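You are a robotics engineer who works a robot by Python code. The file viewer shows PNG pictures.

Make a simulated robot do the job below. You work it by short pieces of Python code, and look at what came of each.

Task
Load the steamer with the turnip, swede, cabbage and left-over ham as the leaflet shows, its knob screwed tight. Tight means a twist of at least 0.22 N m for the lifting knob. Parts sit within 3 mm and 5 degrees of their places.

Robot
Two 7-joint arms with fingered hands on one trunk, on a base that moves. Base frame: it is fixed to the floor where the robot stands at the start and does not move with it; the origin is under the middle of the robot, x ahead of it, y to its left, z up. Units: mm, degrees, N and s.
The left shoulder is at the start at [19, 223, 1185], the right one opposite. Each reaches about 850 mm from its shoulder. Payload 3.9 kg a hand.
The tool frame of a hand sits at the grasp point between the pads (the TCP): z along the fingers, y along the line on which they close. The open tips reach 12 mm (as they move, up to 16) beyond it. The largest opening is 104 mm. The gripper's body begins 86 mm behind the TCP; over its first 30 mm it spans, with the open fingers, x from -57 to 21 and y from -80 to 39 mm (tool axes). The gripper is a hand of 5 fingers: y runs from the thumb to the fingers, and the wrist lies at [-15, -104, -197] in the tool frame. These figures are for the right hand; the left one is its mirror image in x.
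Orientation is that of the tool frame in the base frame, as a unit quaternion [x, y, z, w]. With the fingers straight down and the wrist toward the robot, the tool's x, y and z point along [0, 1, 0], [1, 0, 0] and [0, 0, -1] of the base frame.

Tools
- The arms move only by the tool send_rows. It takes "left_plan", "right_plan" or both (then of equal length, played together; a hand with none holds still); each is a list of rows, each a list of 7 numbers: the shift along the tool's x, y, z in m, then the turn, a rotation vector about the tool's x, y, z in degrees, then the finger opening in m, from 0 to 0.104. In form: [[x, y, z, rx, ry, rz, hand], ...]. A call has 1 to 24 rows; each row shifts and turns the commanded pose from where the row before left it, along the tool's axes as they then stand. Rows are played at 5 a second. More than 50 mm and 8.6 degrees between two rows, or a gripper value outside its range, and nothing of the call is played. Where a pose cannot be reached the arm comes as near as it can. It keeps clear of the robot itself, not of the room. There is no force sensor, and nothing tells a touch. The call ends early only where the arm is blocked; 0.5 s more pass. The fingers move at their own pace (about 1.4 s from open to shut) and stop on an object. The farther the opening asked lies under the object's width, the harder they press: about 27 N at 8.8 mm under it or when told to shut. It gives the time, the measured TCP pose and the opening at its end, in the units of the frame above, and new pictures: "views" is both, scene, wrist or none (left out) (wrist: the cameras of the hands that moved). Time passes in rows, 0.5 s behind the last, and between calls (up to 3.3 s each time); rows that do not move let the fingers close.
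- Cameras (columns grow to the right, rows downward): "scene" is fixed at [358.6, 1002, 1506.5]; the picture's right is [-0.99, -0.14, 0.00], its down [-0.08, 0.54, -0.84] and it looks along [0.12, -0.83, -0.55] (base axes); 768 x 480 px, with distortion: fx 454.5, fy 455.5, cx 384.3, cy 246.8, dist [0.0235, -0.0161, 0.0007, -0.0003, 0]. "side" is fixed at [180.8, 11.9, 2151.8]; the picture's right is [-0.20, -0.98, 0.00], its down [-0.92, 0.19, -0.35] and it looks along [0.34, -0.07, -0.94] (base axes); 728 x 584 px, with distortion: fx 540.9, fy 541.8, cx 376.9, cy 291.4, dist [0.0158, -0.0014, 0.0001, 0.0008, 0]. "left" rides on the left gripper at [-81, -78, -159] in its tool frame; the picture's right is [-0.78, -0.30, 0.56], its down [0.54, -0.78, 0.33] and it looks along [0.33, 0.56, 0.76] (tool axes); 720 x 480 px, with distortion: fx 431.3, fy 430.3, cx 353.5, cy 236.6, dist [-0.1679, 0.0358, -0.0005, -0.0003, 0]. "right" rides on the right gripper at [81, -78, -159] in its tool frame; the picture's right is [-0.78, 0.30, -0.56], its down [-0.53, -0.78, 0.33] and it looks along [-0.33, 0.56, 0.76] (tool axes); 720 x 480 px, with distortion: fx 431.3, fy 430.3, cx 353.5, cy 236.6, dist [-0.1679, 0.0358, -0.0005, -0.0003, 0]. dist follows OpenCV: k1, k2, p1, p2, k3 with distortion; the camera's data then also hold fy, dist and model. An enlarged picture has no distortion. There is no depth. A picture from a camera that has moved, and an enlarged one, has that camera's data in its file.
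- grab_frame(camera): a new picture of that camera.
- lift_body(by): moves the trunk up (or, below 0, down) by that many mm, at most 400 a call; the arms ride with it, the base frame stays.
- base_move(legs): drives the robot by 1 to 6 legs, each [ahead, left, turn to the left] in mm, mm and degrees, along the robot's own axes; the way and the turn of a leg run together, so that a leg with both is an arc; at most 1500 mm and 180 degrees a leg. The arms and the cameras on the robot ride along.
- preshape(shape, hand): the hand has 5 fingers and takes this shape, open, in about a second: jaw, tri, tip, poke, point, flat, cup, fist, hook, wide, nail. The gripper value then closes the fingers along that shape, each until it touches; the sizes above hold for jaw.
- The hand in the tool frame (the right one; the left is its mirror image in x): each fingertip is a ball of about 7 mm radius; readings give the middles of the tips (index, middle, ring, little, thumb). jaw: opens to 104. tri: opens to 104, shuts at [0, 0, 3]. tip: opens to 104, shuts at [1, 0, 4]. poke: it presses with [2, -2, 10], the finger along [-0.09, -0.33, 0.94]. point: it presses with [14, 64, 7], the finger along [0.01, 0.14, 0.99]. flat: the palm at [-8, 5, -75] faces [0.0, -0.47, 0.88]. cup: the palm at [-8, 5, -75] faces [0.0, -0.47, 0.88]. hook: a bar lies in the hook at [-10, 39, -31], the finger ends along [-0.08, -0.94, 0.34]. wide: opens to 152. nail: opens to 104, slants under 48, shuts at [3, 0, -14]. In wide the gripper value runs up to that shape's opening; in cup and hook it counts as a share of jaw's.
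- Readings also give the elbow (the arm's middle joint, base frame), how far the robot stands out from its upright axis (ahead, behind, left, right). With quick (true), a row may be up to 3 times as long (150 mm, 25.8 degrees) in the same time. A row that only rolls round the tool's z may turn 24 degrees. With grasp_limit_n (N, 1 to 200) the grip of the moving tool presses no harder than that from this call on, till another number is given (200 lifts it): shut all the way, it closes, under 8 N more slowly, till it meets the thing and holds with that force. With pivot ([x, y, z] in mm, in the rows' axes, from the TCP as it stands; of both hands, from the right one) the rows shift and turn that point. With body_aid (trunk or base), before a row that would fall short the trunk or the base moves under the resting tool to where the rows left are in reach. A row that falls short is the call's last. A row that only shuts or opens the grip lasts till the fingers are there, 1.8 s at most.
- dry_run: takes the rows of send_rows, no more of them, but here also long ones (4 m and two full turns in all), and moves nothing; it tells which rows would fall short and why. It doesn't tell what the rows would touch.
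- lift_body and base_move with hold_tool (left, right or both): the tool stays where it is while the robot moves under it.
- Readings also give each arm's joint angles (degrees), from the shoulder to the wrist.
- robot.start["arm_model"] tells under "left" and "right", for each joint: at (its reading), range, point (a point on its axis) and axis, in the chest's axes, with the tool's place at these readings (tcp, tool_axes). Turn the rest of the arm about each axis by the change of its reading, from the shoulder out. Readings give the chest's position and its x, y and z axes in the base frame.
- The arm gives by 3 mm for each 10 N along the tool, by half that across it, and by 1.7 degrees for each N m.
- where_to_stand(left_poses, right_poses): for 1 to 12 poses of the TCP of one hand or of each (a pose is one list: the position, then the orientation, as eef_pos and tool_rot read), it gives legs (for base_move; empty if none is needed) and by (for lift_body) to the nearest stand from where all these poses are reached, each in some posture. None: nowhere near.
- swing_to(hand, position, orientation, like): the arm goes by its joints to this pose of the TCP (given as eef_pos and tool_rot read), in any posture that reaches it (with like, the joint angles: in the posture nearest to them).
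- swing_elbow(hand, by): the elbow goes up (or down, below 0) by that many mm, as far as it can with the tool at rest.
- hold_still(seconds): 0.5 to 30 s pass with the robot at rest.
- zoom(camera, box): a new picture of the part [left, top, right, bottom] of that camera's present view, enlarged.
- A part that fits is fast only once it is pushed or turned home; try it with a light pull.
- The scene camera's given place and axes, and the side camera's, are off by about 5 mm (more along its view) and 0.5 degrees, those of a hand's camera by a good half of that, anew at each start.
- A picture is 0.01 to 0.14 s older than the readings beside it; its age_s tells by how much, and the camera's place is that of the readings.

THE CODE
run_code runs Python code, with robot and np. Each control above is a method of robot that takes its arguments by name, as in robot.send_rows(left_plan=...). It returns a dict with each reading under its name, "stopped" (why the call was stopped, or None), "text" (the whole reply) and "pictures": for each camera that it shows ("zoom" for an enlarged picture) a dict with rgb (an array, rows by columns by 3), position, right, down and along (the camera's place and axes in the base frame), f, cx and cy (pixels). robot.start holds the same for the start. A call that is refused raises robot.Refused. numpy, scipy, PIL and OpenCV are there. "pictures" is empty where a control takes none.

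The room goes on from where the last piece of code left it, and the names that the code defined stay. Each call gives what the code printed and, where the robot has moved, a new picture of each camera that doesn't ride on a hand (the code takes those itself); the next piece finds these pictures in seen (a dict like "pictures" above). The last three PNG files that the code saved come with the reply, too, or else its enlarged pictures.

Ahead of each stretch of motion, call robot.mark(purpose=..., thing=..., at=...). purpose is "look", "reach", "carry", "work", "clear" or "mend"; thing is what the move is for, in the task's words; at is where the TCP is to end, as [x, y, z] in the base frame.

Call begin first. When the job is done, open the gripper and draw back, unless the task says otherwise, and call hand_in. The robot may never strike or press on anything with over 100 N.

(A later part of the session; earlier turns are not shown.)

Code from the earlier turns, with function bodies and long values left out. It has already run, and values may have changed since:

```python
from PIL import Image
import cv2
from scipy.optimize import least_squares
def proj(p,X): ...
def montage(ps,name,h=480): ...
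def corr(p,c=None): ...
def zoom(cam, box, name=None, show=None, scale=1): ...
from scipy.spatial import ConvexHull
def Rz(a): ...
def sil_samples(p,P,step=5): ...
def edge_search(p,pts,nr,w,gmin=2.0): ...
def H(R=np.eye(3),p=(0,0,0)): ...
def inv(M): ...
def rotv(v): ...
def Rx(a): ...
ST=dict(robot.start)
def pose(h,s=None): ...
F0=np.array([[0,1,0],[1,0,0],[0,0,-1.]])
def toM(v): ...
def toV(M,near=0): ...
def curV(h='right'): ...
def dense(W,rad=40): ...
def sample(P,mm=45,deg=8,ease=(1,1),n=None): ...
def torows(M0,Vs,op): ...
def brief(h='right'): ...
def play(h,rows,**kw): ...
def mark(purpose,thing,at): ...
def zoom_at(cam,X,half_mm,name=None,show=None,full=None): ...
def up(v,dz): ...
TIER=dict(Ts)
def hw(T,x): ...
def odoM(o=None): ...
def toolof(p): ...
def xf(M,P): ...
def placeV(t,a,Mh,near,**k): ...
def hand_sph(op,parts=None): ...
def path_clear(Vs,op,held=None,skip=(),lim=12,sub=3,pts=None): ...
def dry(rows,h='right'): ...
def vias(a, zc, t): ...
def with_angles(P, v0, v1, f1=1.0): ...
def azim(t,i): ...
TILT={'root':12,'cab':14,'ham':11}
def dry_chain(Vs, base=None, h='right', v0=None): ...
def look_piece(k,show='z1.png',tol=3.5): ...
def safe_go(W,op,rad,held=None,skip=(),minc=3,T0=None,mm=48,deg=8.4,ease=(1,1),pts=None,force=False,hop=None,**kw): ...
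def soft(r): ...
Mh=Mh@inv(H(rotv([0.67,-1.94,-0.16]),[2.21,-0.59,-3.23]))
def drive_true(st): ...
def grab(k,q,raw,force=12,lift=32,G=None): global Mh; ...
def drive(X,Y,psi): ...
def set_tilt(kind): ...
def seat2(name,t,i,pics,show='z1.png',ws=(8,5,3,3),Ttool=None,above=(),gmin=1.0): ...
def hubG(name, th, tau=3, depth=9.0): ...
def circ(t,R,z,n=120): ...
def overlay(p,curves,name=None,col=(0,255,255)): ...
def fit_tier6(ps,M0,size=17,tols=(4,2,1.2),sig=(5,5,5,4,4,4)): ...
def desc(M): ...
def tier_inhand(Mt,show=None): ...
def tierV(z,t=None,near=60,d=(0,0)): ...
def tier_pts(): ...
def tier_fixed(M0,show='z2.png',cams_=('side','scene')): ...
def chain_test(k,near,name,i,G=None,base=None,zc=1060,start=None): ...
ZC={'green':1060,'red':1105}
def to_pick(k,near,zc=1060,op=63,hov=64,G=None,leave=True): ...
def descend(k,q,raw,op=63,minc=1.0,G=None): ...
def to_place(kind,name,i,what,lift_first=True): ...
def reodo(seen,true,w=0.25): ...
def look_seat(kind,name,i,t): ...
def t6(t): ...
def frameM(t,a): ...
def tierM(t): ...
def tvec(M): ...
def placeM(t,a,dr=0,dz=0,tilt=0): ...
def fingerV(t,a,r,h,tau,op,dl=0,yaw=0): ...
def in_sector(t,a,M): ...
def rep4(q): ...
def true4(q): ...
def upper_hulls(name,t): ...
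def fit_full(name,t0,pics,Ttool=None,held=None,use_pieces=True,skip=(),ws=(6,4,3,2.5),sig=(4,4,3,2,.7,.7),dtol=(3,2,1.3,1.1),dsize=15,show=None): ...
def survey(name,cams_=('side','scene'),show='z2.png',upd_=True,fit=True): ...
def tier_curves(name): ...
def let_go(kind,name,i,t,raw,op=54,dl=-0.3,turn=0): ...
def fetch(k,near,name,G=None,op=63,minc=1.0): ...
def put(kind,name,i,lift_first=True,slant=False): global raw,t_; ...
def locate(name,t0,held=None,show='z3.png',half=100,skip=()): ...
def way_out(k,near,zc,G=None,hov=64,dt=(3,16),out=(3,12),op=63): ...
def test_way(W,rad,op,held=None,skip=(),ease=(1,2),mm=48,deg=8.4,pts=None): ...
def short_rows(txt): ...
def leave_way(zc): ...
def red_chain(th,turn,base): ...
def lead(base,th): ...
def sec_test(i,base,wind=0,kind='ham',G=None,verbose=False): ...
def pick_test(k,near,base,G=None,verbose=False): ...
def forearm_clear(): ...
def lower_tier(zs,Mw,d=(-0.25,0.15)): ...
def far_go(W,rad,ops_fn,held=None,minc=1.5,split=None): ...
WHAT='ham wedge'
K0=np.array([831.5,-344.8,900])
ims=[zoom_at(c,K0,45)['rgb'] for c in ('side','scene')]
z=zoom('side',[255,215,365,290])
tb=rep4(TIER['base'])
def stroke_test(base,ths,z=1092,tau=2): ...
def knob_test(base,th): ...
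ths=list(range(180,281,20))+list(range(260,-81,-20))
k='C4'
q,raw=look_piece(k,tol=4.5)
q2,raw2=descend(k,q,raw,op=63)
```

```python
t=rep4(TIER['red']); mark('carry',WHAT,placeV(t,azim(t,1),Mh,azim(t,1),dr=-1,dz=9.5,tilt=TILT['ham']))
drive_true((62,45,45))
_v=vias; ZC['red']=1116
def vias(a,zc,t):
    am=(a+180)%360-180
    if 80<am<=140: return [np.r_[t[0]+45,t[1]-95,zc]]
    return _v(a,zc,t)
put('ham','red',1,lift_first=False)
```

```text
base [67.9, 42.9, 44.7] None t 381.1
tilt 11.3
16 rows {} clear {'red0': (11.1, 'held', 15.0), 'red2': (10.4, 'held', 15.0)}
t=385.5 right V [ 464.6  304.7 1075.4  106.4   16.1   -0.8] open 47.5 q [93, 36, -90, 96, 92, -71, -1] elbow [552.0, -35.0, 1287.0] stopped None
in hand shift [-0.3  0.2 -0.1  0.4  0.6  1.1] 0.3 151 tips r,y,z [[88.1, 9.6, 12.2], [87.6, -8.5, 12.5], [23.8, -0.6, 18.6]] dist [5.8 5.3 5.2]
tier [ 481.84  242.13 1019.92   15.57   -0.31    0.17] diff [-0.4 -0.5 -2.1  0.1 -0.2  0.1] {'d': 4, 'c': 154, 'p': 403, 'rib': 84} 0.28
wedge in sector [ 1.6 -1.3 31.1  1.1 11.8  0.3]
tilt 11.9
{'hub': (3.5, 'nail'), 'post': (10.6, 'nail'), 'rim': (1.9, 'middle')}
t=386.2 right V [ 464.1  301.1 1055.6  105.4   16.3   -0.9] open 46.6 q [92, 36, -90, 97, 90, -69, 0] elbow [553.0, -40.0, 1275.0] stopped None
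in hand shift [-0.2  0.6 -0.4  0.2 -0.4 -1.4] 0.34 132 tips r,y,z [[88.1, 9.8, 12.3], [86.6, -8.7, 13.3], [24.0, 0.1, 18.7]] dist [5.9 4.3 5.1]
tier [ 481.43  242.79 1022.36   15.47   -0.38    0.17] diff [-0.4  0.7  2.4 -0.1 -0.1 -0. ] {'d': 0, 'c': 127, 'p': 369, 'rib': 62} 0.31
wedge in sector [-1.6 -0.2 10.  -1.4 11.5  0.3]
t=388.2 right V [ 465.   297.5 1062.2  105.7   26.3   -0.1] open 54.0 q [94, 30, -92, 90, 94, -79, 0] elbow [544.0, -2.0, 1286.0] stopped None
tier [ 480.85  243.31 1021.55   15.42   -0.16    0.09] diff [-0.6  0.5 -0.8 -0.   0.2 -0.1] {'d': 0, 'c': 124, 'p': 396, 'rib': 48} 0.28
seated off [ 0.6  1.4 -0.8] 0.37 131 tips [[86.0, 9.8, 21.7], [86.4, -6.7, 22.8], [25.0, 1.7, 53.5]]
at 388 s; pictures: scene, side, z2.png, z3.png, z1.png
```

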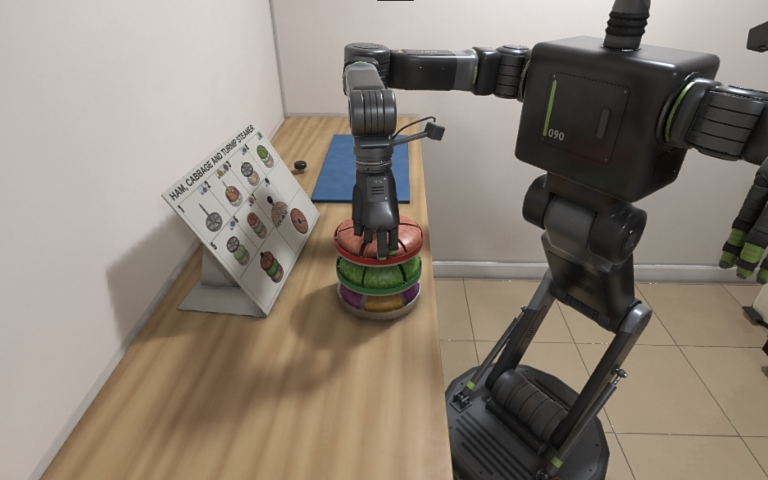

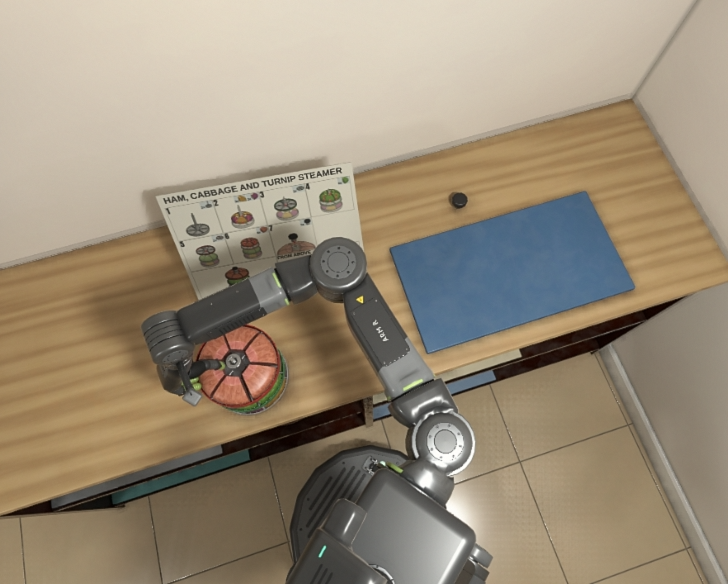

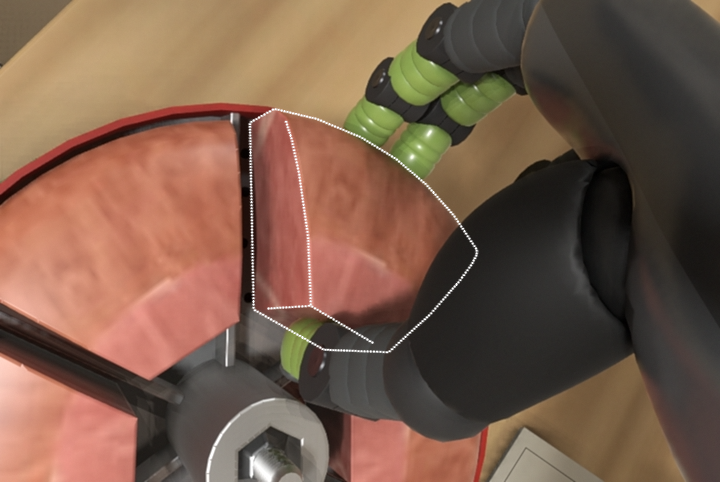

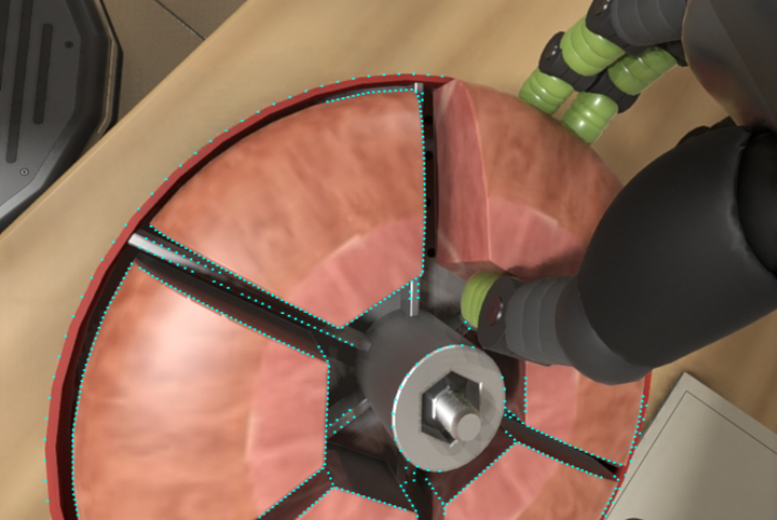

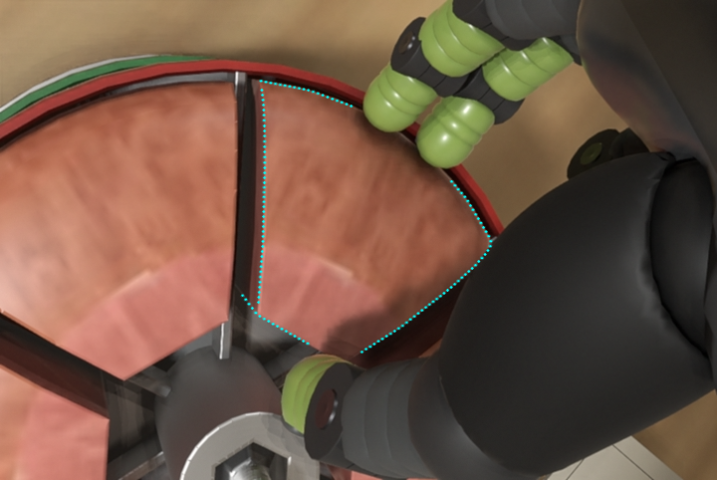

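```python
KN=dict(R=19.8,T=15.5,H=34.,b=1.5,rs=11.)
def head_pts(K=None):
    K=K or KN; return np.r_[circ([0,0],K['R'],K['H']-K['T'],12),circ([0,0],K['R'],K['H']-K['b'],12),circ([0,0],K['R']-K['b'],K['H'],12)]
def stem_pts(K=None):
    K=K or KN; return np.r_[circ([0,0],K['rs'],0,24),circ([0,0],K['rs'],K['H']-K['T'],24)]
def inside_hull(uv,pts,m=0):
    h=ConvexHull(uv); return (pts@h.equations[:,:2].T+h.equations[:,2]).max(1)<m
def fit_knob(ps,fnM,v0,fnK=lambda v:KN,ws=(10,6,4,3),prior=None,Tt=None,op=36,stem=True,show=None,gmin=1.5,hm=1.5):
    v=np.array(v0,float)
    for w in ws:
        obs=[]
        for p in ps:
            Ph=xf(fnM(v),head_pts(fnK(v)))
            for part in ([head_pts,stem_pts] if stem else [head_pts]):
                P=xf(fnM(v),part(fnK(v))); S=sil_samples(p,P,4); a=S[:,0].astype(int); b=S[:,1].astype(int); t=S[:,2:3]; nr=S[:,3:]; pts=proj(p,P[a]*(1-t)+P[b]*t)
                e,ok=edge_search(p,pts,nr,w,gmin)
                if part is stem_pts: ok&=~inside_hull(proj(p,Ph),pts,5)
                if Tt is not None:
                    Sx,_=hand_sph(op); C=xf(Tt,Sx[:,:3]); uv=proj(p,C); dd=(C-p['position'])@p['along']; g=dd>20; rr=(Sx[:,3]+hm)*p['f']/np.maximum(dd,20)
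                    ok&=~((np.linalg.norm(pts[:,None]-uv[None,g],axis=2)<rr[None,g]).any(1))
                obs.append((p,part,a[ok],b[ok],t[ok],nr[ok],e[ok]))
        def rs(v):
            r=[]
            for p,part,a,b,t,nr,e in obs:
                if len(a): P=xf(fnM(v),part(fnK(v))); r.append(((proj(p,P[a]*(1-t)+P[b]*t)-e)*nr).sum(1))
            if prior is not None: r.append(prior(v))
            return np.concatenate(r)
        s=least_squares(rs,v,loss='cauchy',f_scale=max(1,w/3),max_nfev=30); v=s.x
    n=[len(o[2]) for o in obs]; med=float(np.median(np.abs(s.fun[:sum(n)])))
    if show:
        ims=[]
        for p in ps:
            im=p['rgb'].copy(); im=(255*(im/255.)**.7).astype(np.uint8)
            for o in obs:
                if o[0] is p:
                    P=xf(fnM(v),o[1](fnK(v))); S=sil_samples(p,P,4); a=S[:,0].astype(int); b=S[:,1].astype(int); t=S[:,2:3]
                    for x in proj(p,P[a]*(1-t)+P[b]*t): cv2.circle(im,(int(x[0]*16),int(x[1]*16)),9,(0,255,255),-1,cv2.LINE_AA,4)
                    for x in o[6]: cv2.circle(im,(int(x[0]*16),int(x[1]*16)),9,(255,0,0),-1,cv2.LINE_AA,4)
            ims.append(cv2.resize(im,None,fx=520/im.shape[0],fy=520/im.shape[0]))
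        montage(ims,show)
    return v,round(med,2),n
ps=[corr(zoom_at(c,K0,45)) for c in ('side','scene')]; best=[]
for yaw in (0,10,20):
    v,med,n=fit_knob(ps,lambda v:H(Rz(v[3]),v[:3]),[831.5,-344.8,881.8,yaw,19.8,15.5,34,11],lambda v:dict(R=v[4],T=v[5],H=v[6],b=1.5,rs=v[7]),ws=(14,9,6,4,3),prior=lambda v:soft([(v[2]-881.8)/.5])); best.append((med,v,n)); print(v.round(2),med,n)
med,v,n=min(best,key=lambda b:b[0])
v,med,n=fit_knob(ps,lambda v:H(Rz(v[3]),v[:3]),v,lambda v:dict(R=v[4],T=v[5],H=v[6],b=1.5,rs=v[7]),ws=(4,3),prior=lambda v:soft([(v[2]-881.8)/.5]),show='z1.png'); print(v.round(2),med,n)
```

```text
[ 832.54 -345.11  881.42    3.95   19.8    15.24   34.91   10.98] 0.75 [181, 25, 122, 34]
[ 832.5  -345.09  881.41    4.97   19.82   15.21   34.93   10.91] 0.77 [183, 25, 120, 34]
[ 832.55 -345.12  881.41   33.67   19.83   15.2    34.9    10.98] 0.77 [179, 25, 125, 34]
[ 832.5  -345.07  881.42    4.89   19.8    15.25   34.94   10.91] 0.75 [180, 25, 120, 33]
at 388 s; pictures: z1.png
```

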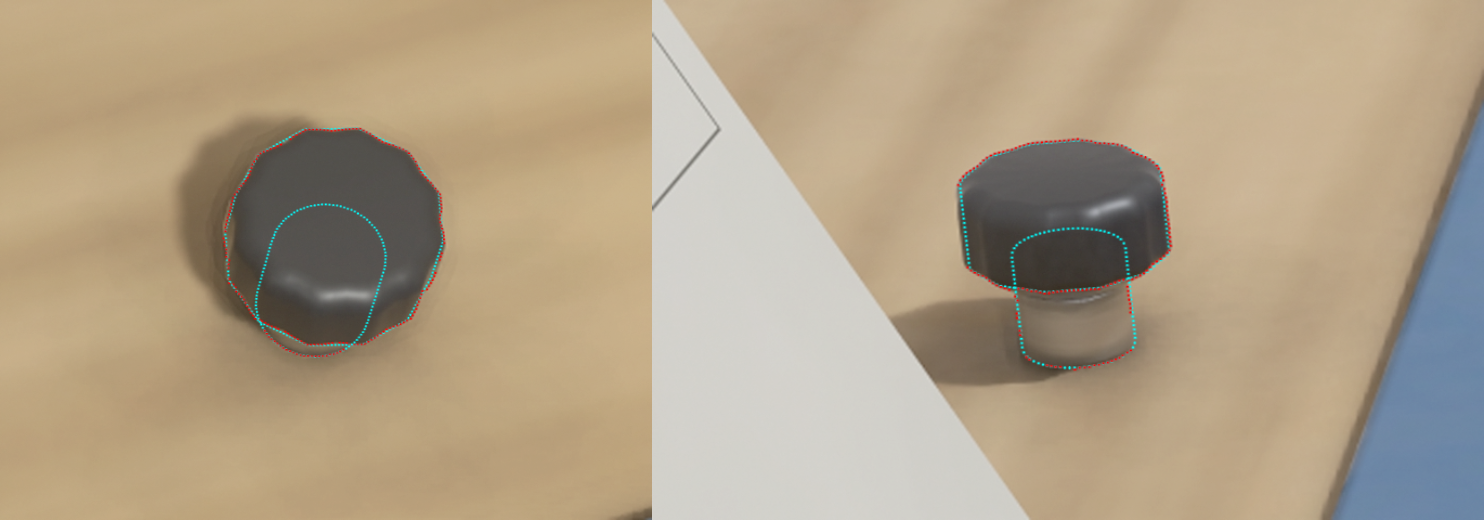

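```python
KN.update(R=19.85,T=15.2,H=34.9,rs=11.); KP=np.array([832.5,-345.1,881.45,4.9])
def knobG(th,tau=0.5,h=27.2):
    R=Rz(th)@F0@Rx(tau); return H(R,np.array([0,0,h])-R@np.array([0,0.3,3.5]))
kq=rep4(KP); gK=toV(H(np.eye(3),kq[:3])@knobG(15),15); mark('reach','lifting knob',gK)
W0,P=leave_way(1116); P=P+[np.r_[650,-130,1060],np.r_[gK[:2],gK[2]+80]]
W=W0+with_angles(P,W0[-1],gK)[1:]+[up(gK,48)]
safe_go(W,54,[5,25,60,60,25],minc=1.5,ease=(1,2))
yaw_=TIER['red'][3]; survey('red',show='z3.png',fit=False)
raw=zoom_at('right',kq[:3]+[0,0,20],45)
kq2,med,n=fit_knob([corr(raw)],lambda v:H(Rz(v[3]),v[:3]),kq,ws=(24,14,9,6,4),prior=lambda v:soft([(v[2]-kq[2])/1.5]),Tt=toolof(raw),op=54,show='z1.png'); print(kq2.round(2),(kq2-kq).round(2),med,n)
```

```text
20 rows {} clear {}
t=392.8 right V [ 834.  -351.9  960.1   15.1    0.6    0.1] open 54.0 q [96, 96, -121, 49, 125, -38, -31] elbow [452.0, -348.0, 1254.0] stopped None
red 0 off [-1.  -1.6  0.1] middle 1.9 worst corner 1.9 against the base 1.6 0.32 179
red 1 off [ 0.6  1.5 -0.8] middle 1.6 worst corner 2.0 against the base 1.9 0.24 177
red 2 off [ 1.3 -0.3 -1.3] middle 1.3 worst corner 2.2 against the base 1.8 0.2 141
red 3 off [ 0.2  0.7 -0.5] middle 0.8 worst corner 1.0 against the base 0.4 0.15 146
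red 4 off [ 0.4 -0.1  1.9] middle 0.4 worst corner 1.8 against the base 0.5 0.1 137
red 5 off [-0.6 -0.2 -0.6] middle 0.7 worst corner 1.1 against the base 1.1 0.16 189
[ 834.51 -346.95  879.7     3.99] [ 0.31  0.22 -1.75 -0.88] 0.7 [159, 0]
at 393 s; pictures: scene, side, z3.png, z1.png
```

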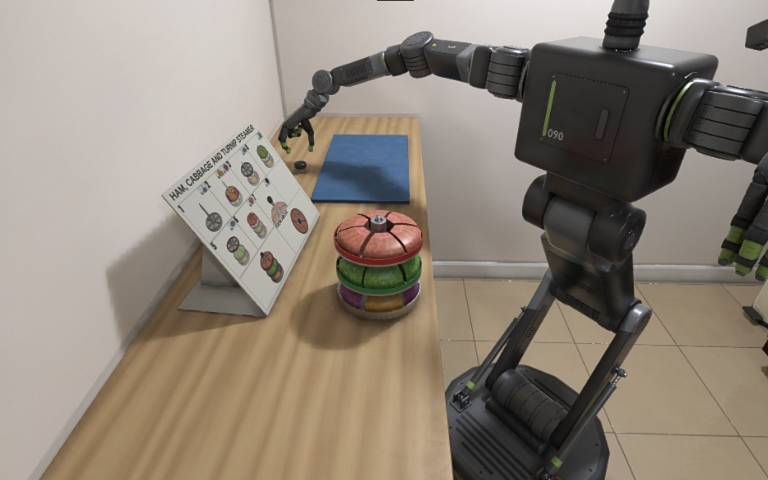

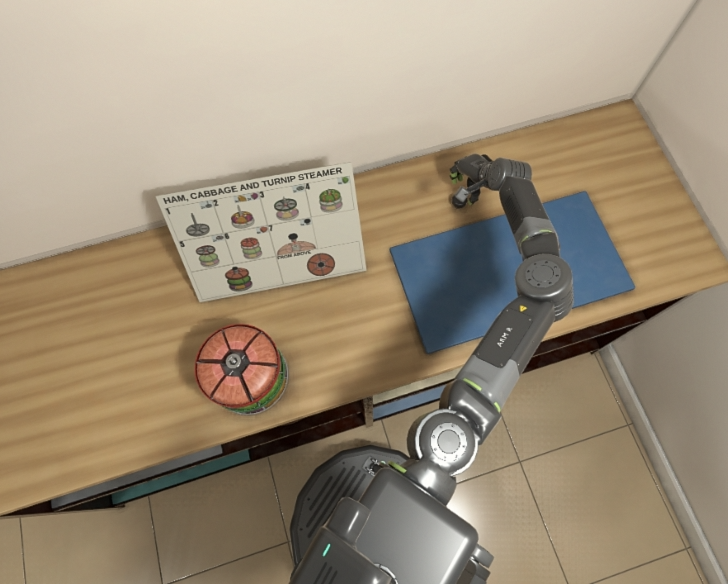

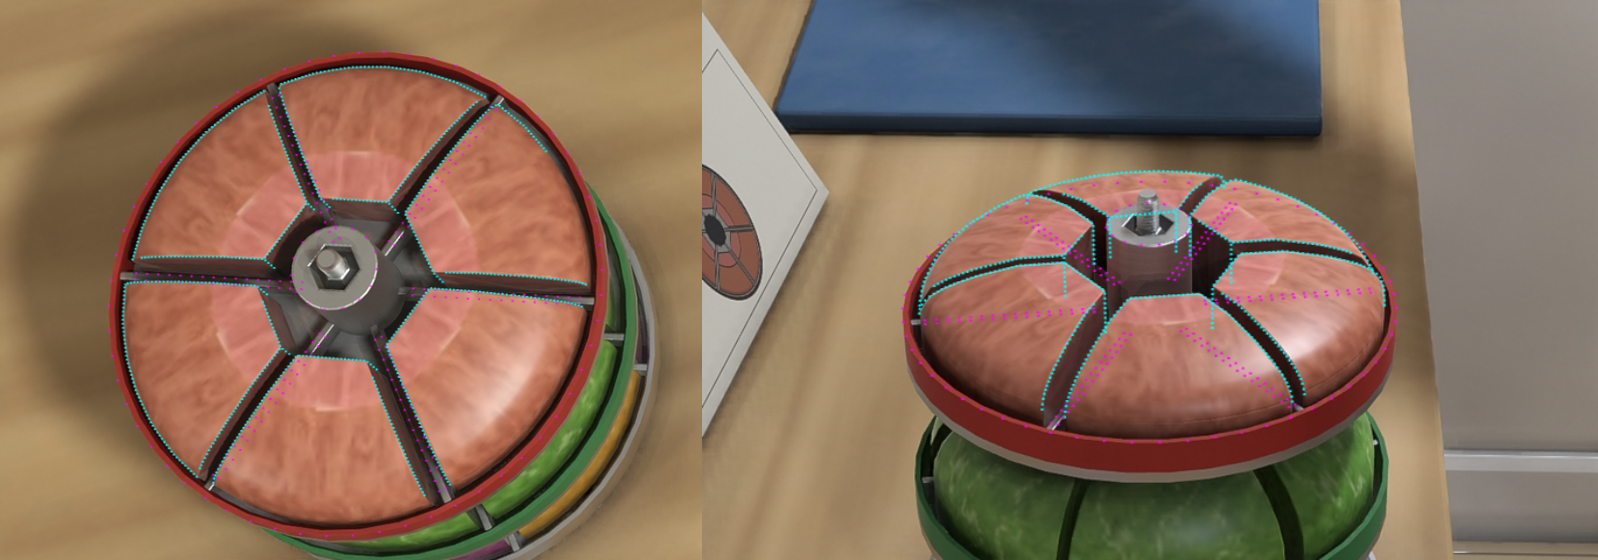

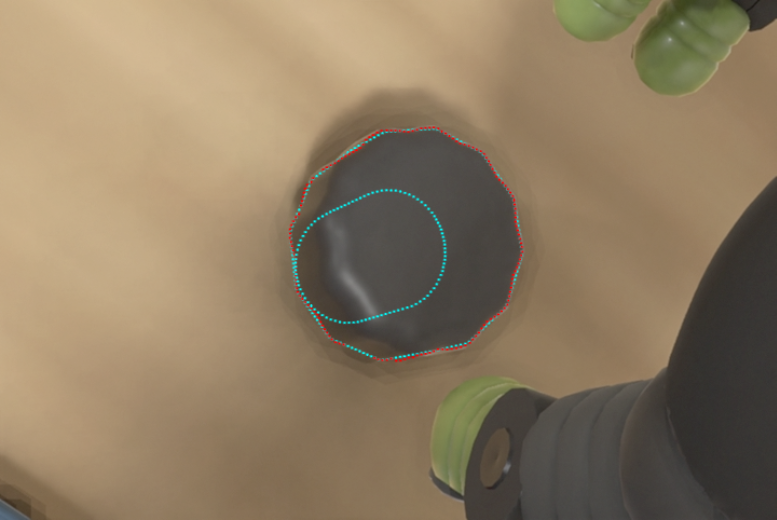

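```python
pk=corr(raw); rawK=raw
kq2,med,n=fit_knob([pk],lambda v:H(Rz(v[3]),v[:3]),kq,ws=(14,9,6,4),prior=lambda v:soft([(v[2]-kq[2])/.1]),Tt=toolof(raw),op=54); print(kq2.round(2),(kq2-kq).round(2),med,n)
S0=np.array([480.3,244.4,1070]); ps=[corr(zoom_at(c,S0,24)) for c in ('side','scene')]
ims=[overlay(p,[circ(S0,4,1076.7,24),circ(S0,3,1077.7,24),circ(S0,4,1066,24),circ(TIER['red'],15,1065.9,60)]) for p in ps]
montage([cv2.resize(i,None,fx=560/i.shape[0],fy=560/i.shape[0]) for i in ims],'z2.png'); print([p['rgb'].shape for p in ps],[p['f'] for p in ps])
```

```text
[ 833.73 -346.5   881.34    4.02] [-0.47  0.67 -0.11 -0.84] 1.08 [163, 0]
[(581, 728, 3), (480, 768, 3)] [8387.6, 7117.8]
at 393 s; pictures: z2.png
```

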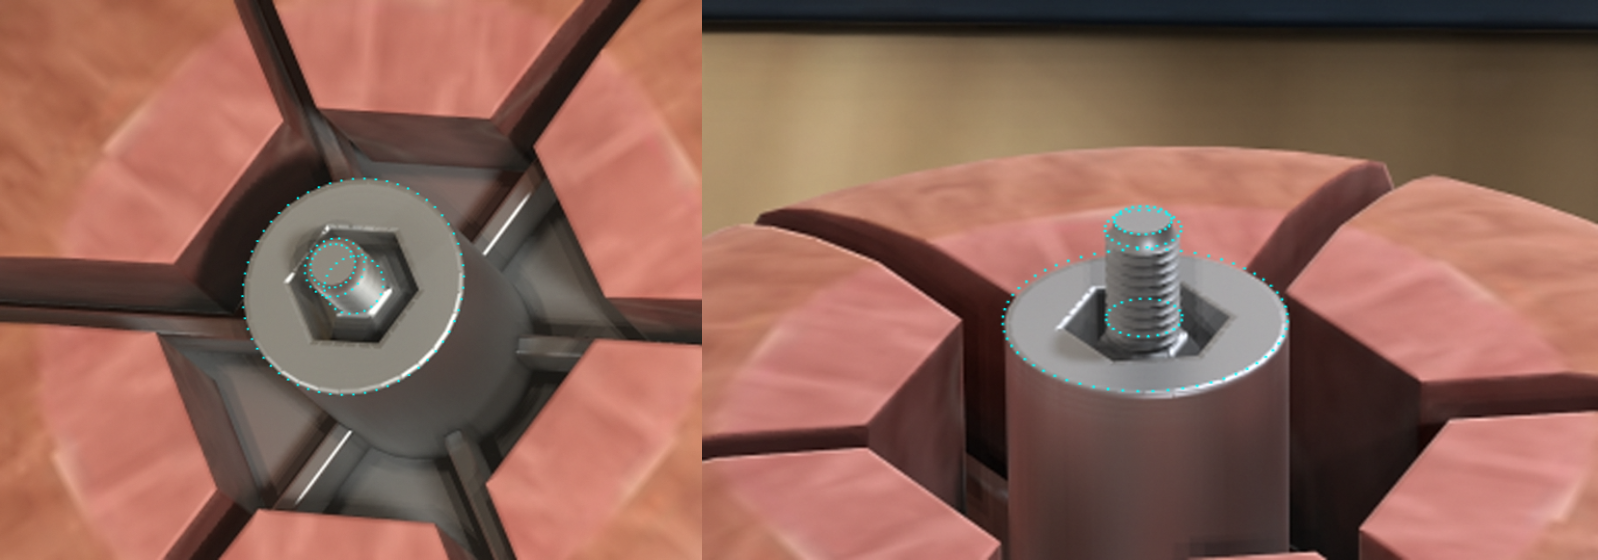

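```python
STUD=np.array([480.4,244.4,1077.7])
kq3=np.r_[834.0,-346.65,880.8,4.0]
gK=toV(H(np.eye(3),kq3[:3])@knobG(15),15); mark('reach','lifting knob',gK)
safe_go([up(gK,30),gK],54,[10],T0=toolof(rawK),mm=20,ease=(0,2),hop=53.5)
raw=zoom_at('right',kq3[:3]+[0,0,20],45)
kq4,med,n=fit_knob([corr(raw)],lambda v:H(Rz(v[3]),v[:3]),kq3,ws=(24,14,9,6,4),prior=lambda v:soft([(v[2]-kq3[2])/1.]),Tt=toolof(raw),op=54,show='z1.png'); print(kq4.round(2),(kq4-kq3).round(2),med,n)
print('knob in tool',hw(inv(toolof(raw)),kq4[:3]+[0,0,27.2]).round(1),ST['right_fingertips'])
```

```text
4 rows {} clear {}
t=394.9 right V [ 832.1 -344.6  911.6   14.6    0.7   -0.4] open 54.0 q [92, 90, -135, 47, 149, -28, -42] elbow [474.0, -330.0, 1253.0] stopped None
[ 833.95 -345.99  880.37    5.01] [-0.05  0.66 -0.43  1.01] 0.89 [152, 15]
knob in tool [-4.   0.6  2.9] [[9.2, 34.0, 4.2], [-7.3, 33.9, 3.1], [-24.1, -7.4, -55.7], [-35.8, -7.5, -62.0], [1.1, -34.8, 2.8]]
at 395 s; pictures: scene, side, z1.png
```

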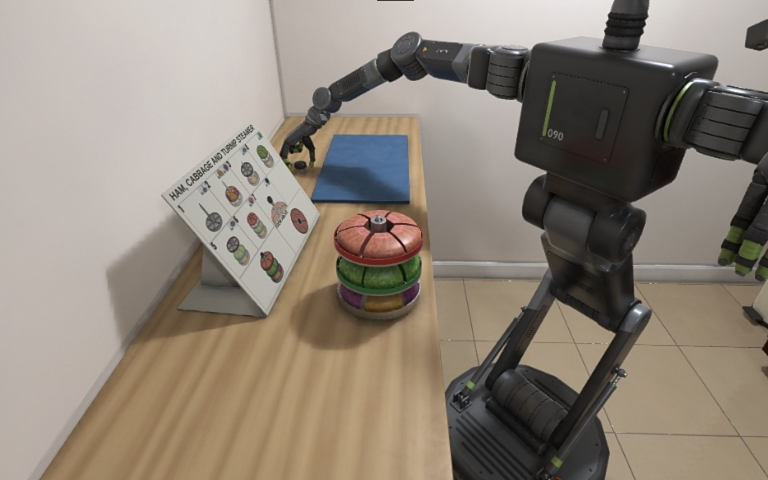

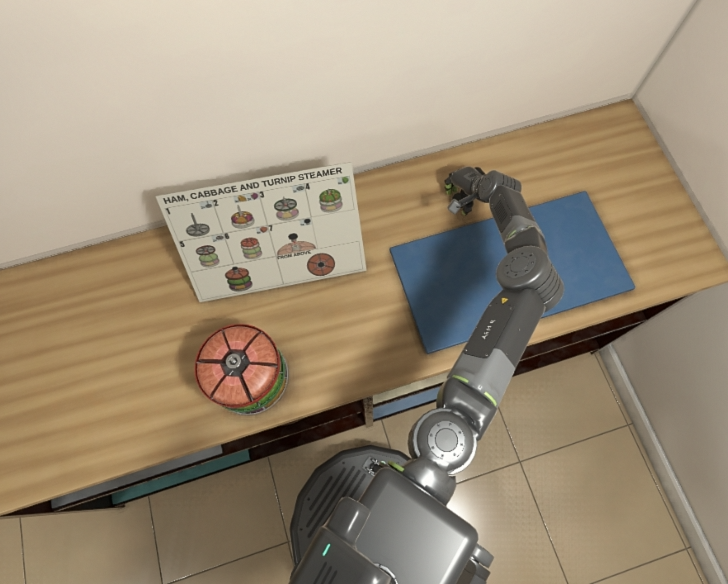

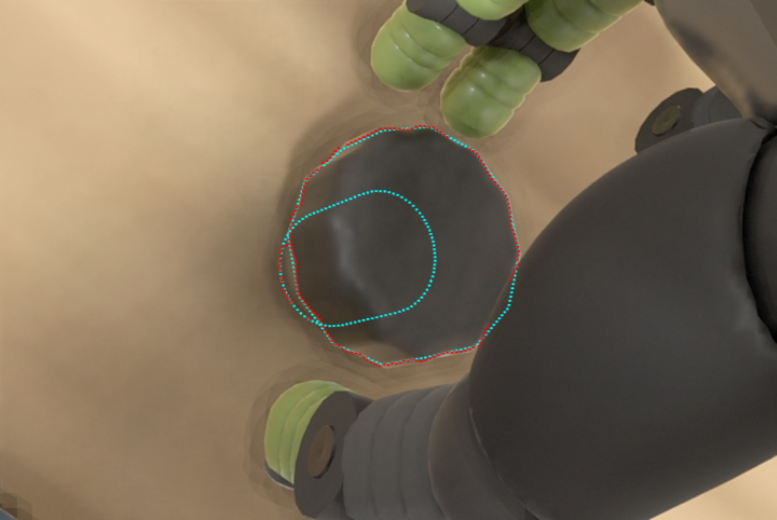

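```python
d=hw(inv(toolof(raw)),kq4[:3]+[0,0,27.2])-[0,0.3,3.3]
play('right',[[d[0]/2000,d[1]/2000,d[2]/2000,0,0,0,.054],[d[0]/2000,d[1]/2000,d[2]/2000,0,0,0,.050]]); brief()
raw=zoom_at('right',kq3[:3]+[0,0,20],45)
kq4,med,n=fit_knob([corr(raw)],lambda v:H(Rz(v[3]),v[:3]),kq4,ws=(24,14,9,6,4),prior=lambda v:soft([(v[2]-kq3[2])/1.]),Tt=toolof(raw),op=50,show='z1.png'); print(kq4.round(2),med,n)
d=hw(inv(toolof(raw)),kq4[:3]+[0,0,27.2]); print('knob in tool',d.round(1))
Mk0=inv(toolof(raw))@H(Rz(kq4[3]),kq4[:3])
def knob_inhand(M0,show='z2.png',op=33,sig=(2,2,1,1.5,1.5,5),ws=(16,10,6,4,3),quiet=False):
    raw=zoom_at('right',hw(pose('right')@M0,[0,0,20]),45); T=toolof(raw); Mv=lambda v:M0@H(np.eye(3),[0,0,27.2])@H(rotv(v[3:6]),v[:3])@H(np.eye(3),[0,0,-27.2])
    v,med,n=fit_knob([corr(raw)],lambda v:T@Mv(v),np.zeros(6),ws=ws,prior=lambda v:soft(v/np.array(sig)),Tt=T,op=op,show=show)
    M=Mv(v)
    if not quiet: print('knob in hand: change',v.round(2),med,n,'head centre',hw(M,[0,0,27.2]).round(2),'axis',(-M[:3,2]).round(3))
    return M,raw
if np.abs(d-[0,.3,3.3]).max()<1.6:
    play('right',[[0,0,0,0,0,0,0.]],grasp_limit_n=15); print('shut on',ST['right_opening'])
    if 28<ST['right_opening']<42:
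        c=curV(); mark('carry','lifting knob',up(c,30)); play('right',torows(toM(c),[up(c,z) for z in (5,16,30)],0)); brief()
        Mk,raw=knob_inhand(Mk0)
```

```text
t=395.6 right V [ 834.  -347.   911.    14.6    0.7   -0.2] open 50.0 q [91, 90, -135, 45, 152, -29, -44] elbow [472.0, -327.0, 1250.0] stopped None
[ 835.07 -345.16  881.68    5.47] 0.89 [161, 12]
knob in tool [-0.1  0.4  4.2]
shut on 30.9
t=398.5 right V [ 833.4 -349.2  942.4   14.6    0.7   -0.2] open 30.9 q [95, 94, -126, 49, 131, -34, -32] elbow [460.0, -345.0, 1253.0] stopped None
knob in hand: change [-0.34 -0.29  0.13 -0.73  0.35 -2.59] 0.48 [98, 14] head centre [-0.32  0.02  4.05] axis [-0.01  0.01  1.  ]
at 398 s; pictures: scene, side, z1.png, z2.png
```

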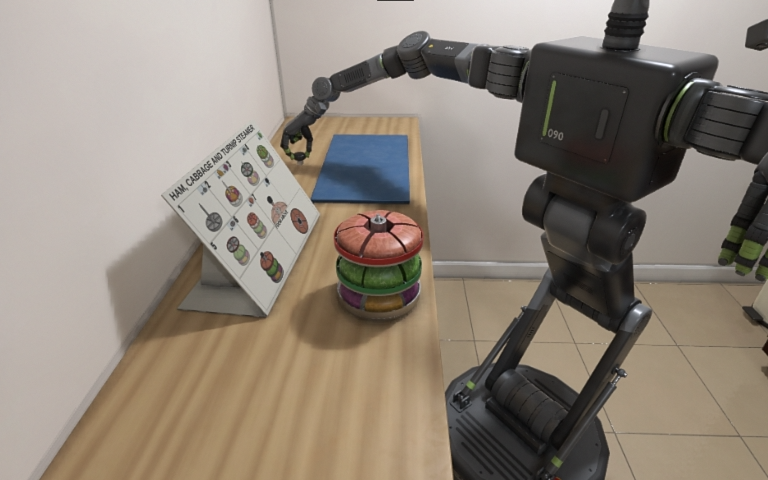

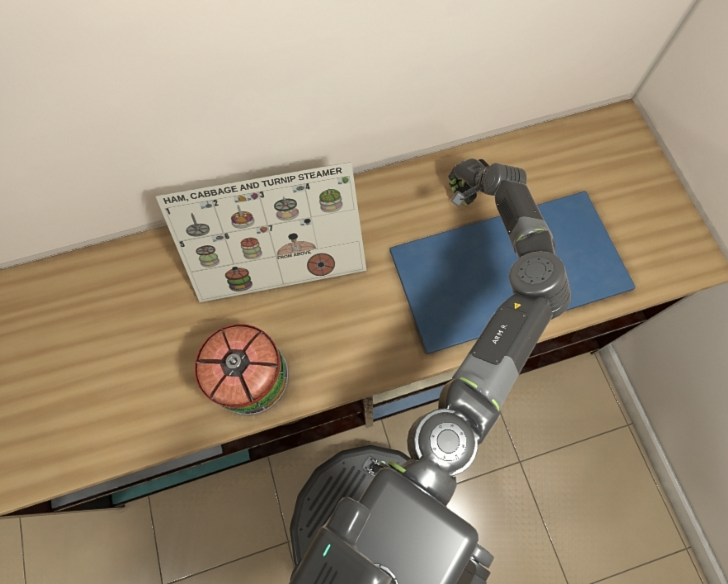

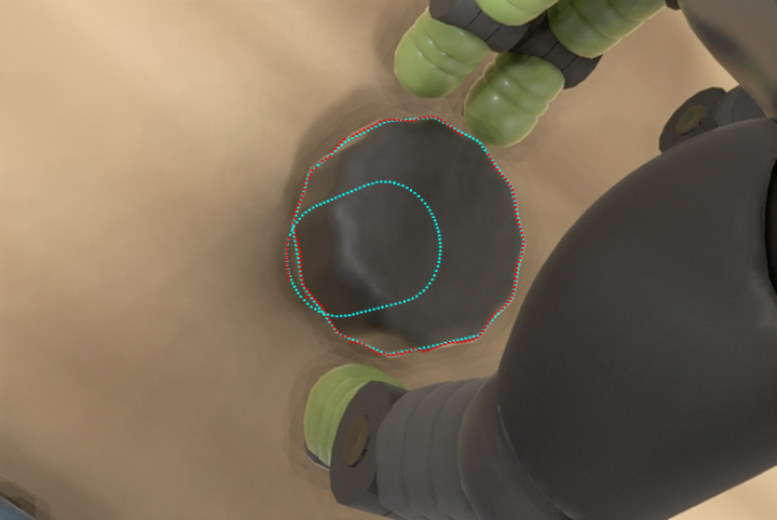

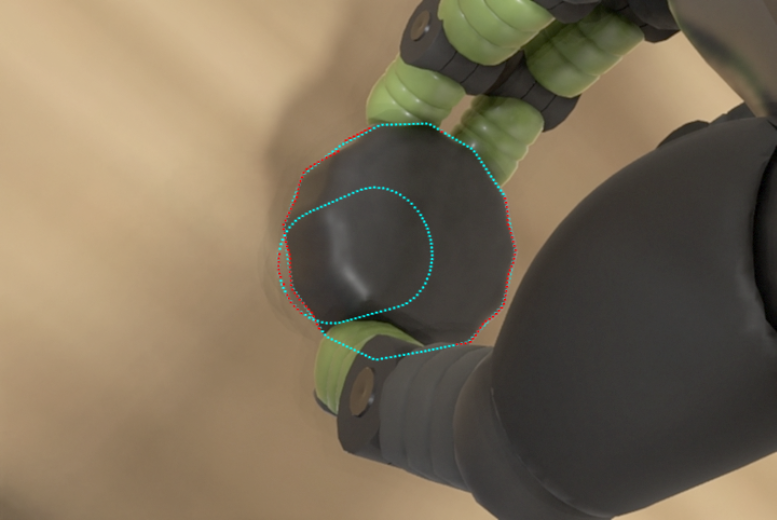

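```python
def knob_fixed(Mw,Tt,op=31,show='z3.png',cams_=('scene',),sig=(2,2,2,1.5,1.5,1.5),ws=(16,10,6,4,3),half=40):
    ps=[corr(zoom_at(c,hw(Mw,[0,0,12]),half)) for c in cams_]; Mv=lambda v:H(np.eye(3),hw(Mw,[0,0,27.2])+v[:3])@H(rotv(v[3:6])@Mw[:3,:3])@H(np.eye(3),[0,0,-27.2])
    v,med,n=fit_knob(ps,Mv,np.zeros(6),ws=ws,prior=lambda v:soft(v/np.array(sig)),Tt=Tt,op=op,show=show); M=Mv(v)
    print('fixed: change',v.round(2),med,n,'bottom',M[:3,3].round(2),'axis',M[:3,2].round(3)); return M
T=odoM()@toolof(raw); print('hand says',(T@Mk)[:3,3].round(2),(T@Mk)[:3,2].round(3)); Mw=knob_fixed(T@Mk,T)
def knobV(zb,th,xy=None,Mk_=None):
    # tool pose that holds the knob upright with its bottom at zb over the stud, the hand at heading th
    M=Mk if Mk_ is None else Mk_; s=hw(inv(odoM()),STUD) if xy is None else xy
    v=toV(H(np.eye(3),[0,0,0])@inv(M),0); return toV(H(Rz(th-v[3]),[s[0],s[1],zb])@inv(M),th)
hv=knobV(1086,268); print(hv.round(1)); c=curV()
P=[np.r_[c[:2]+[-10,10],1000],np.r_[640,-110,1085],np.r_[hv[:2]+[25,-70],hv[2]+20],np.r_[hv[:2],hv[2]+16]]
W=with_angles([c[:3]]+P,c,hv,.97)[1:]+[hv]
T0=pose('right'); Vs=sample(dense([c]+W,[30,80,40,10]),50,12.2,(1,2)); rows=torows(T0,Vs,0); print(len(rows),path_clear(Vs,31,pts=xf(Mk,np.r_[stem_pts(),head_pts()])),dry(rows))
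```

```text
hand says [ 831.7  -345.65  911.08] [0.01 0.01 1.  ]
fixed: change [ 0.81 -1.08  0.25 -0.37 -0.38  0.06] 0.36 [93, 44] bottom [ 832.69 -346.9   911.34] axis [-0.    0.02  1.  ]
[ 482.7  242.5 1117.3  268.     0.3    0.4]
23 {'post': (10.4, 'held', 22.0)} (True, 'every row is in reach\nright fingertips at the last pose, as now bent (base frame): [[488.0, 222.0, 1112.0], [470.0, 222.0, 1112.0], [454.0, 248.0, 1182.0], [442.0, 249.0, 1187.0], [481.0, 268.0, 1113.0]]')
at 398 s; pictures: scene, side, z3.png
```

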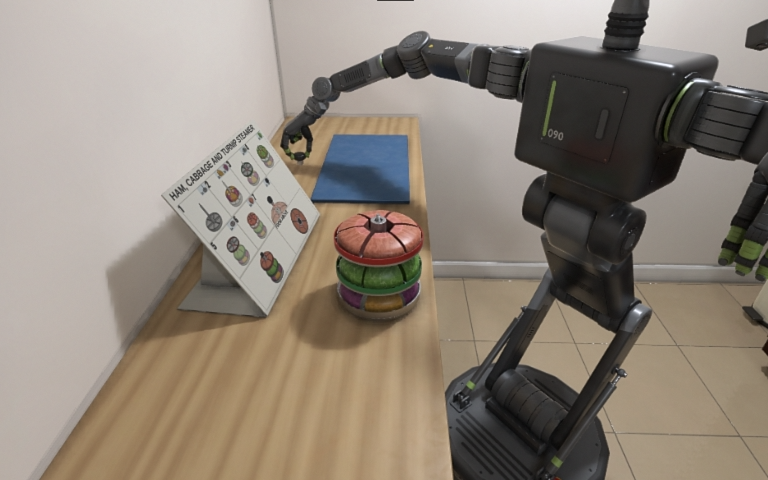

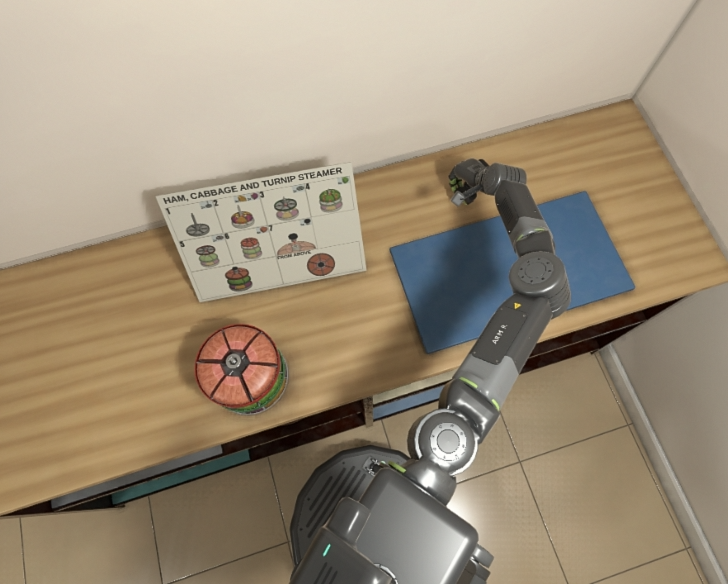

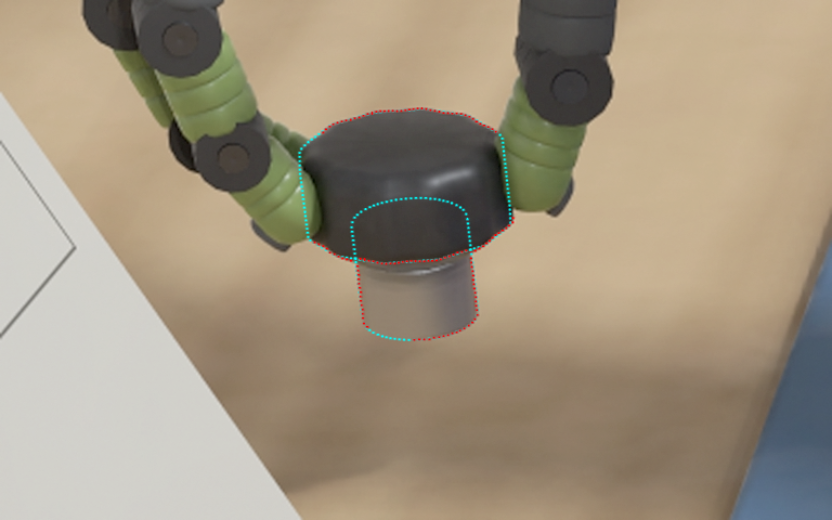

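```python
hv=knobV(1090.5,268); c=curV(); mark('carry','lifting knob',knobV(1076,268))
P=[np.r_[c[:2]+[-10,10],1000],np.r_[640,-110,1085],np.r_[hv[:2]+[25,-70],hv[2]+16],np.r_[hv[:2],hv[2]+12]]
W=with_angles([c[:3]]+P,c,hv,.97)[1:]+[hv]
T0=pose('right'); Vs=sample(dense([c]+W,[30,80,40,10]),50,12.2,(1,2)); rows=torows(T0,Vs,0); ok,txt=dry(rows); print(len(rows),ok)
if ok and len(rows)<=24:
    play('right',rows,quick=True); brief()
    Mk,raw=knob_inhand(Mk); T=toolof(raw)
    t_,raw=locate('red',rep4(TIER['red']),None,'z1.png'); T=toolof(raw)
    print('hand camera: knob bottom from the tier centre',((T@Mk)[:3,3]-t_[:3]).round(2),'axis',(T@Mk)[:3,2].round(3))
    Tt=H(np.eye(3),TIER['red'][:3]-t_[:3])@T; print('true',(Tt@Mk)[:3,3].round(2)); Mw=knob_fixed(Tt@Mk,Tt,cams_=('scene','side'))
```

```text
23 True
t=404.3 right V [ 479.2  243.  1121.2  268.5    0.3    0.3] open 30.8 q [111, 17, -113, 79, 121, -114, -167] elbow [498.0, 47.0, 1374.0] stopped None
knob in hand: change [-0.77  0.68  1.83  1.26  0.22 -0.05] 0.57 [92, 13] head centre [ 0.52 -0.6   2.23] axis [0.02 0.01 1.  ]
tier [ 483.94  245.46 1021.9    15.68    0.36   -0.26] diff [ 1.7  2.8 -0.1  0.2  0.5 -0.3] {'d': 0, 'c': 143, 'p': 403, 'rib': 44} 0.29
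hand camera: knob bottom from the tier centre [-1.5  -1.01 69.49] axis [-0.02 -0.    1.  ]
true [ 478.68  243.53 1091.47]
fixed: change [-0.52  0.72 -0.63  0.    1.32 -1.26] 0.32 [70, 63, 4, 0] bottom [ 477.54  244.24 1090.83] axis [ 0. -0.  1.]
at 404 s; pictures: scene, side, z2.png, z1.png, z3.png
```

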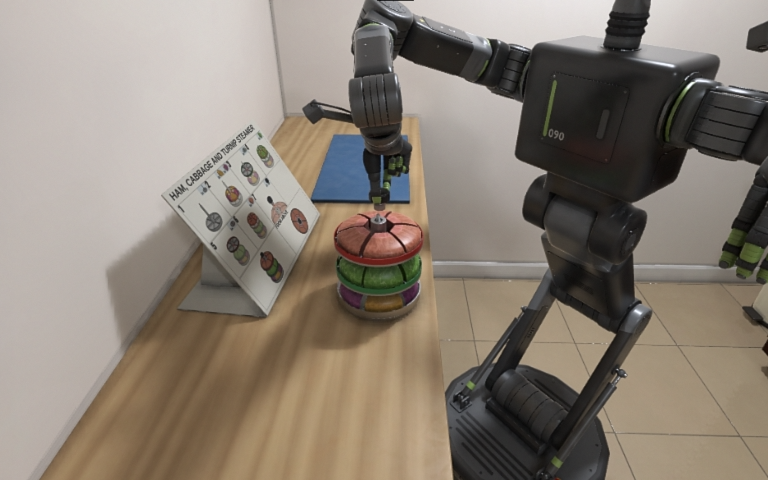

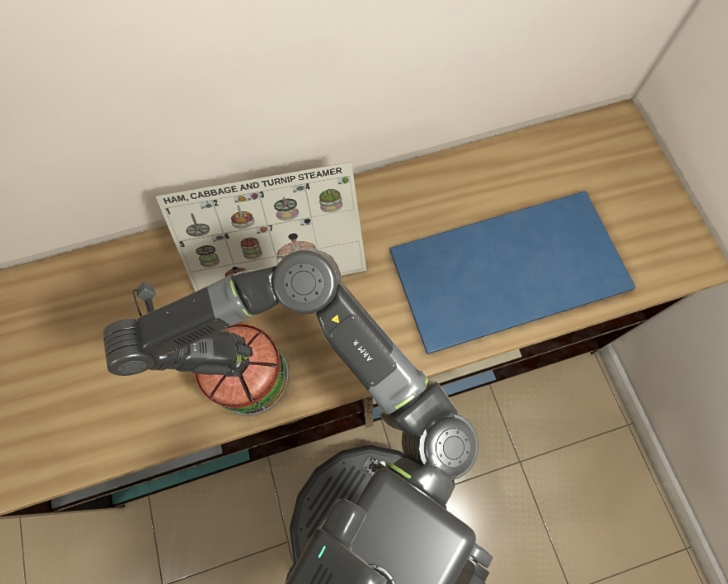

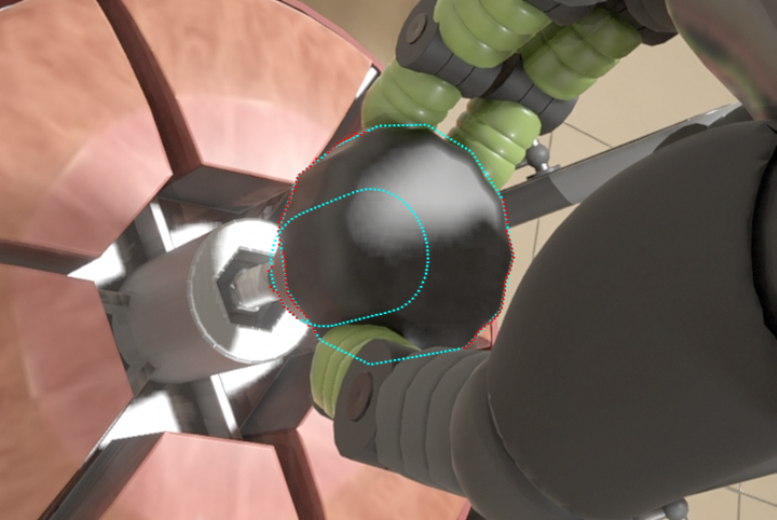

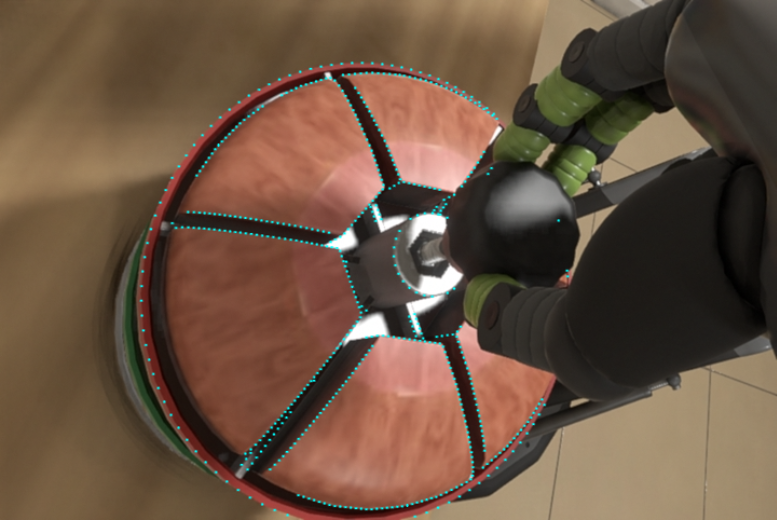

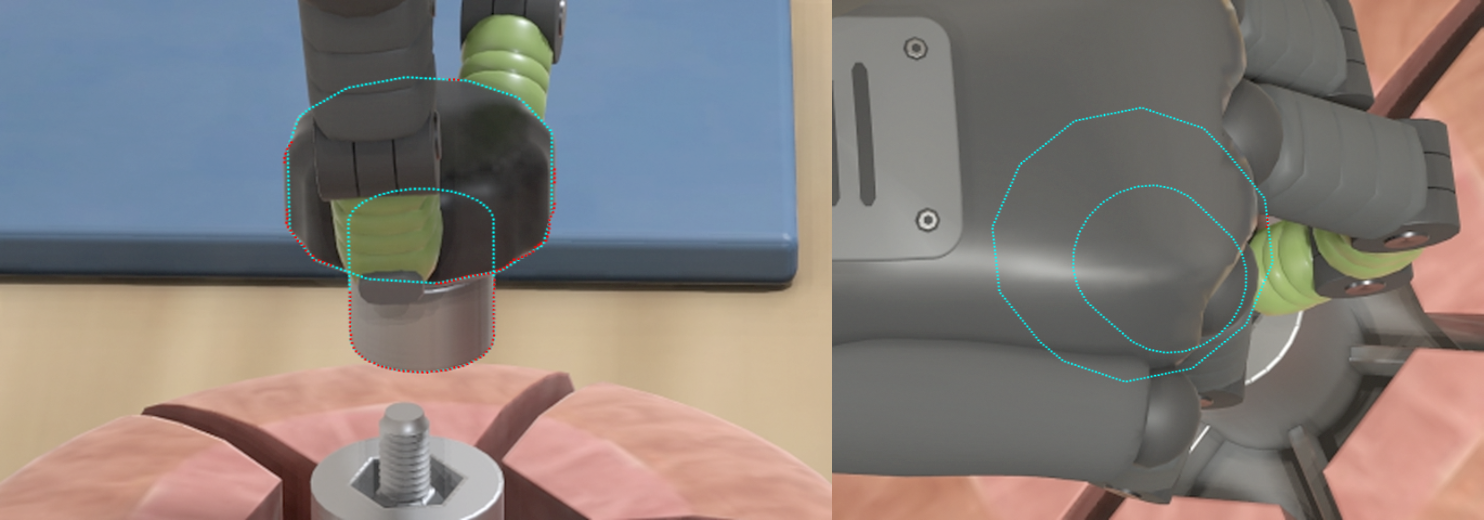

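```python
def moved_cam(p,A):
    q=dict(p); q['position']=hw(A,p['position'])
    for k_ in ('right','down','along'): q[k_]=A[:3,:3]@np.array(p[k_])
    return q
import io,contextlib
def knob_joint(Mk0,op=31,show='z3.png',M0=None,sig=(3,3,3,1,1,6),ws=(16,10,6,4,3),cams_=('scene',)):
    with contextlib.redirect_stdout(io.StringIO()): t_,raw=locate('red',rep4(TIER['red']),None,None)
    A=tierM(t6(TIER['red']))@inv(tierM(t_)); Tt=A@toolof(raw); Mw=Tt@Mk0 if M0 is None else M0
    rk=zoom_at('right',hw(inv(A)@Mw,[0,0,12]),45); ph=moved_cam(corr(rk),A); ps=[ph]+[corr(zoom_at(c,hw(Mw,[0,0,12]),40)) for c in cams_]
    Mv=lambda v:H(np.eye(3),hw(Mw,[0,0,27.2])+v[:3])@H(rotv(v[3:6])@Mw[:3,:3])@H(np.eye(3),[0,0,-27.2])
    v,med,n=fit_knob(ps,Mv,np.zeros(6),ws=ws,prior=lambda v:soft(v/np.array(sig)),Tt=Tt,op=op,show=None); M=Mv(v)
    if show:
        ims=[overlay(p,[xf(M,head_pts()),xf(M,circ([0,0],11,0,30)),circ(TIER['red'],15,1065.9,50),circ(STUD,4,1066,16),circ(STUD,3,1077.7,16)]) for p in ps]
        montage([cv2.resize(i,None,fx=520/i.shape[0],fy=520/i.shape[0]) for i in ims],show)
    ax=np.degrees(M[:2,2]); Mk_=inv(Tt)@M
    print('knob bottom from the stud tip',(M[:3,3]-STUD).round(2),'lean',ax.round(2),'yaw',round(np.degrees(np.arctan2(M[1,0],M[0,0])),1),med,n,'| in hand',hw(Mk_,[0,0,27.2]).round(2),'| tool',toV(Tt,curV()[3]).round(2))
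    return M,Tt,Mk_
Mw,Tt,Mk=knob_joint(Mk)
Mw,Tt,Mk=knob_joint(Mk)
```

```text
knob bottom from the stud tip [-2.81 -0.68 12.81] lean [1.27 0.44] yaw -104.4 0.66 [85, 18, 72, 62] | in hand [ 0.09 -0.23  3.18] | tool [ 478.1   243.71 1120.88  268.34   -0.06   -0.01]
knob bottom from the stud tip [-2.87 -0.78 12.78] lean [1.37 0.47] yaw -104.6 0.61 [87, 18, 67, 61] | in hand [ 0.08 -0.14  3.22] | tool [ 478.09  243.71 1120.89  268.33   -0.05    0.01]
at 404 s; pictures: z3.png
```

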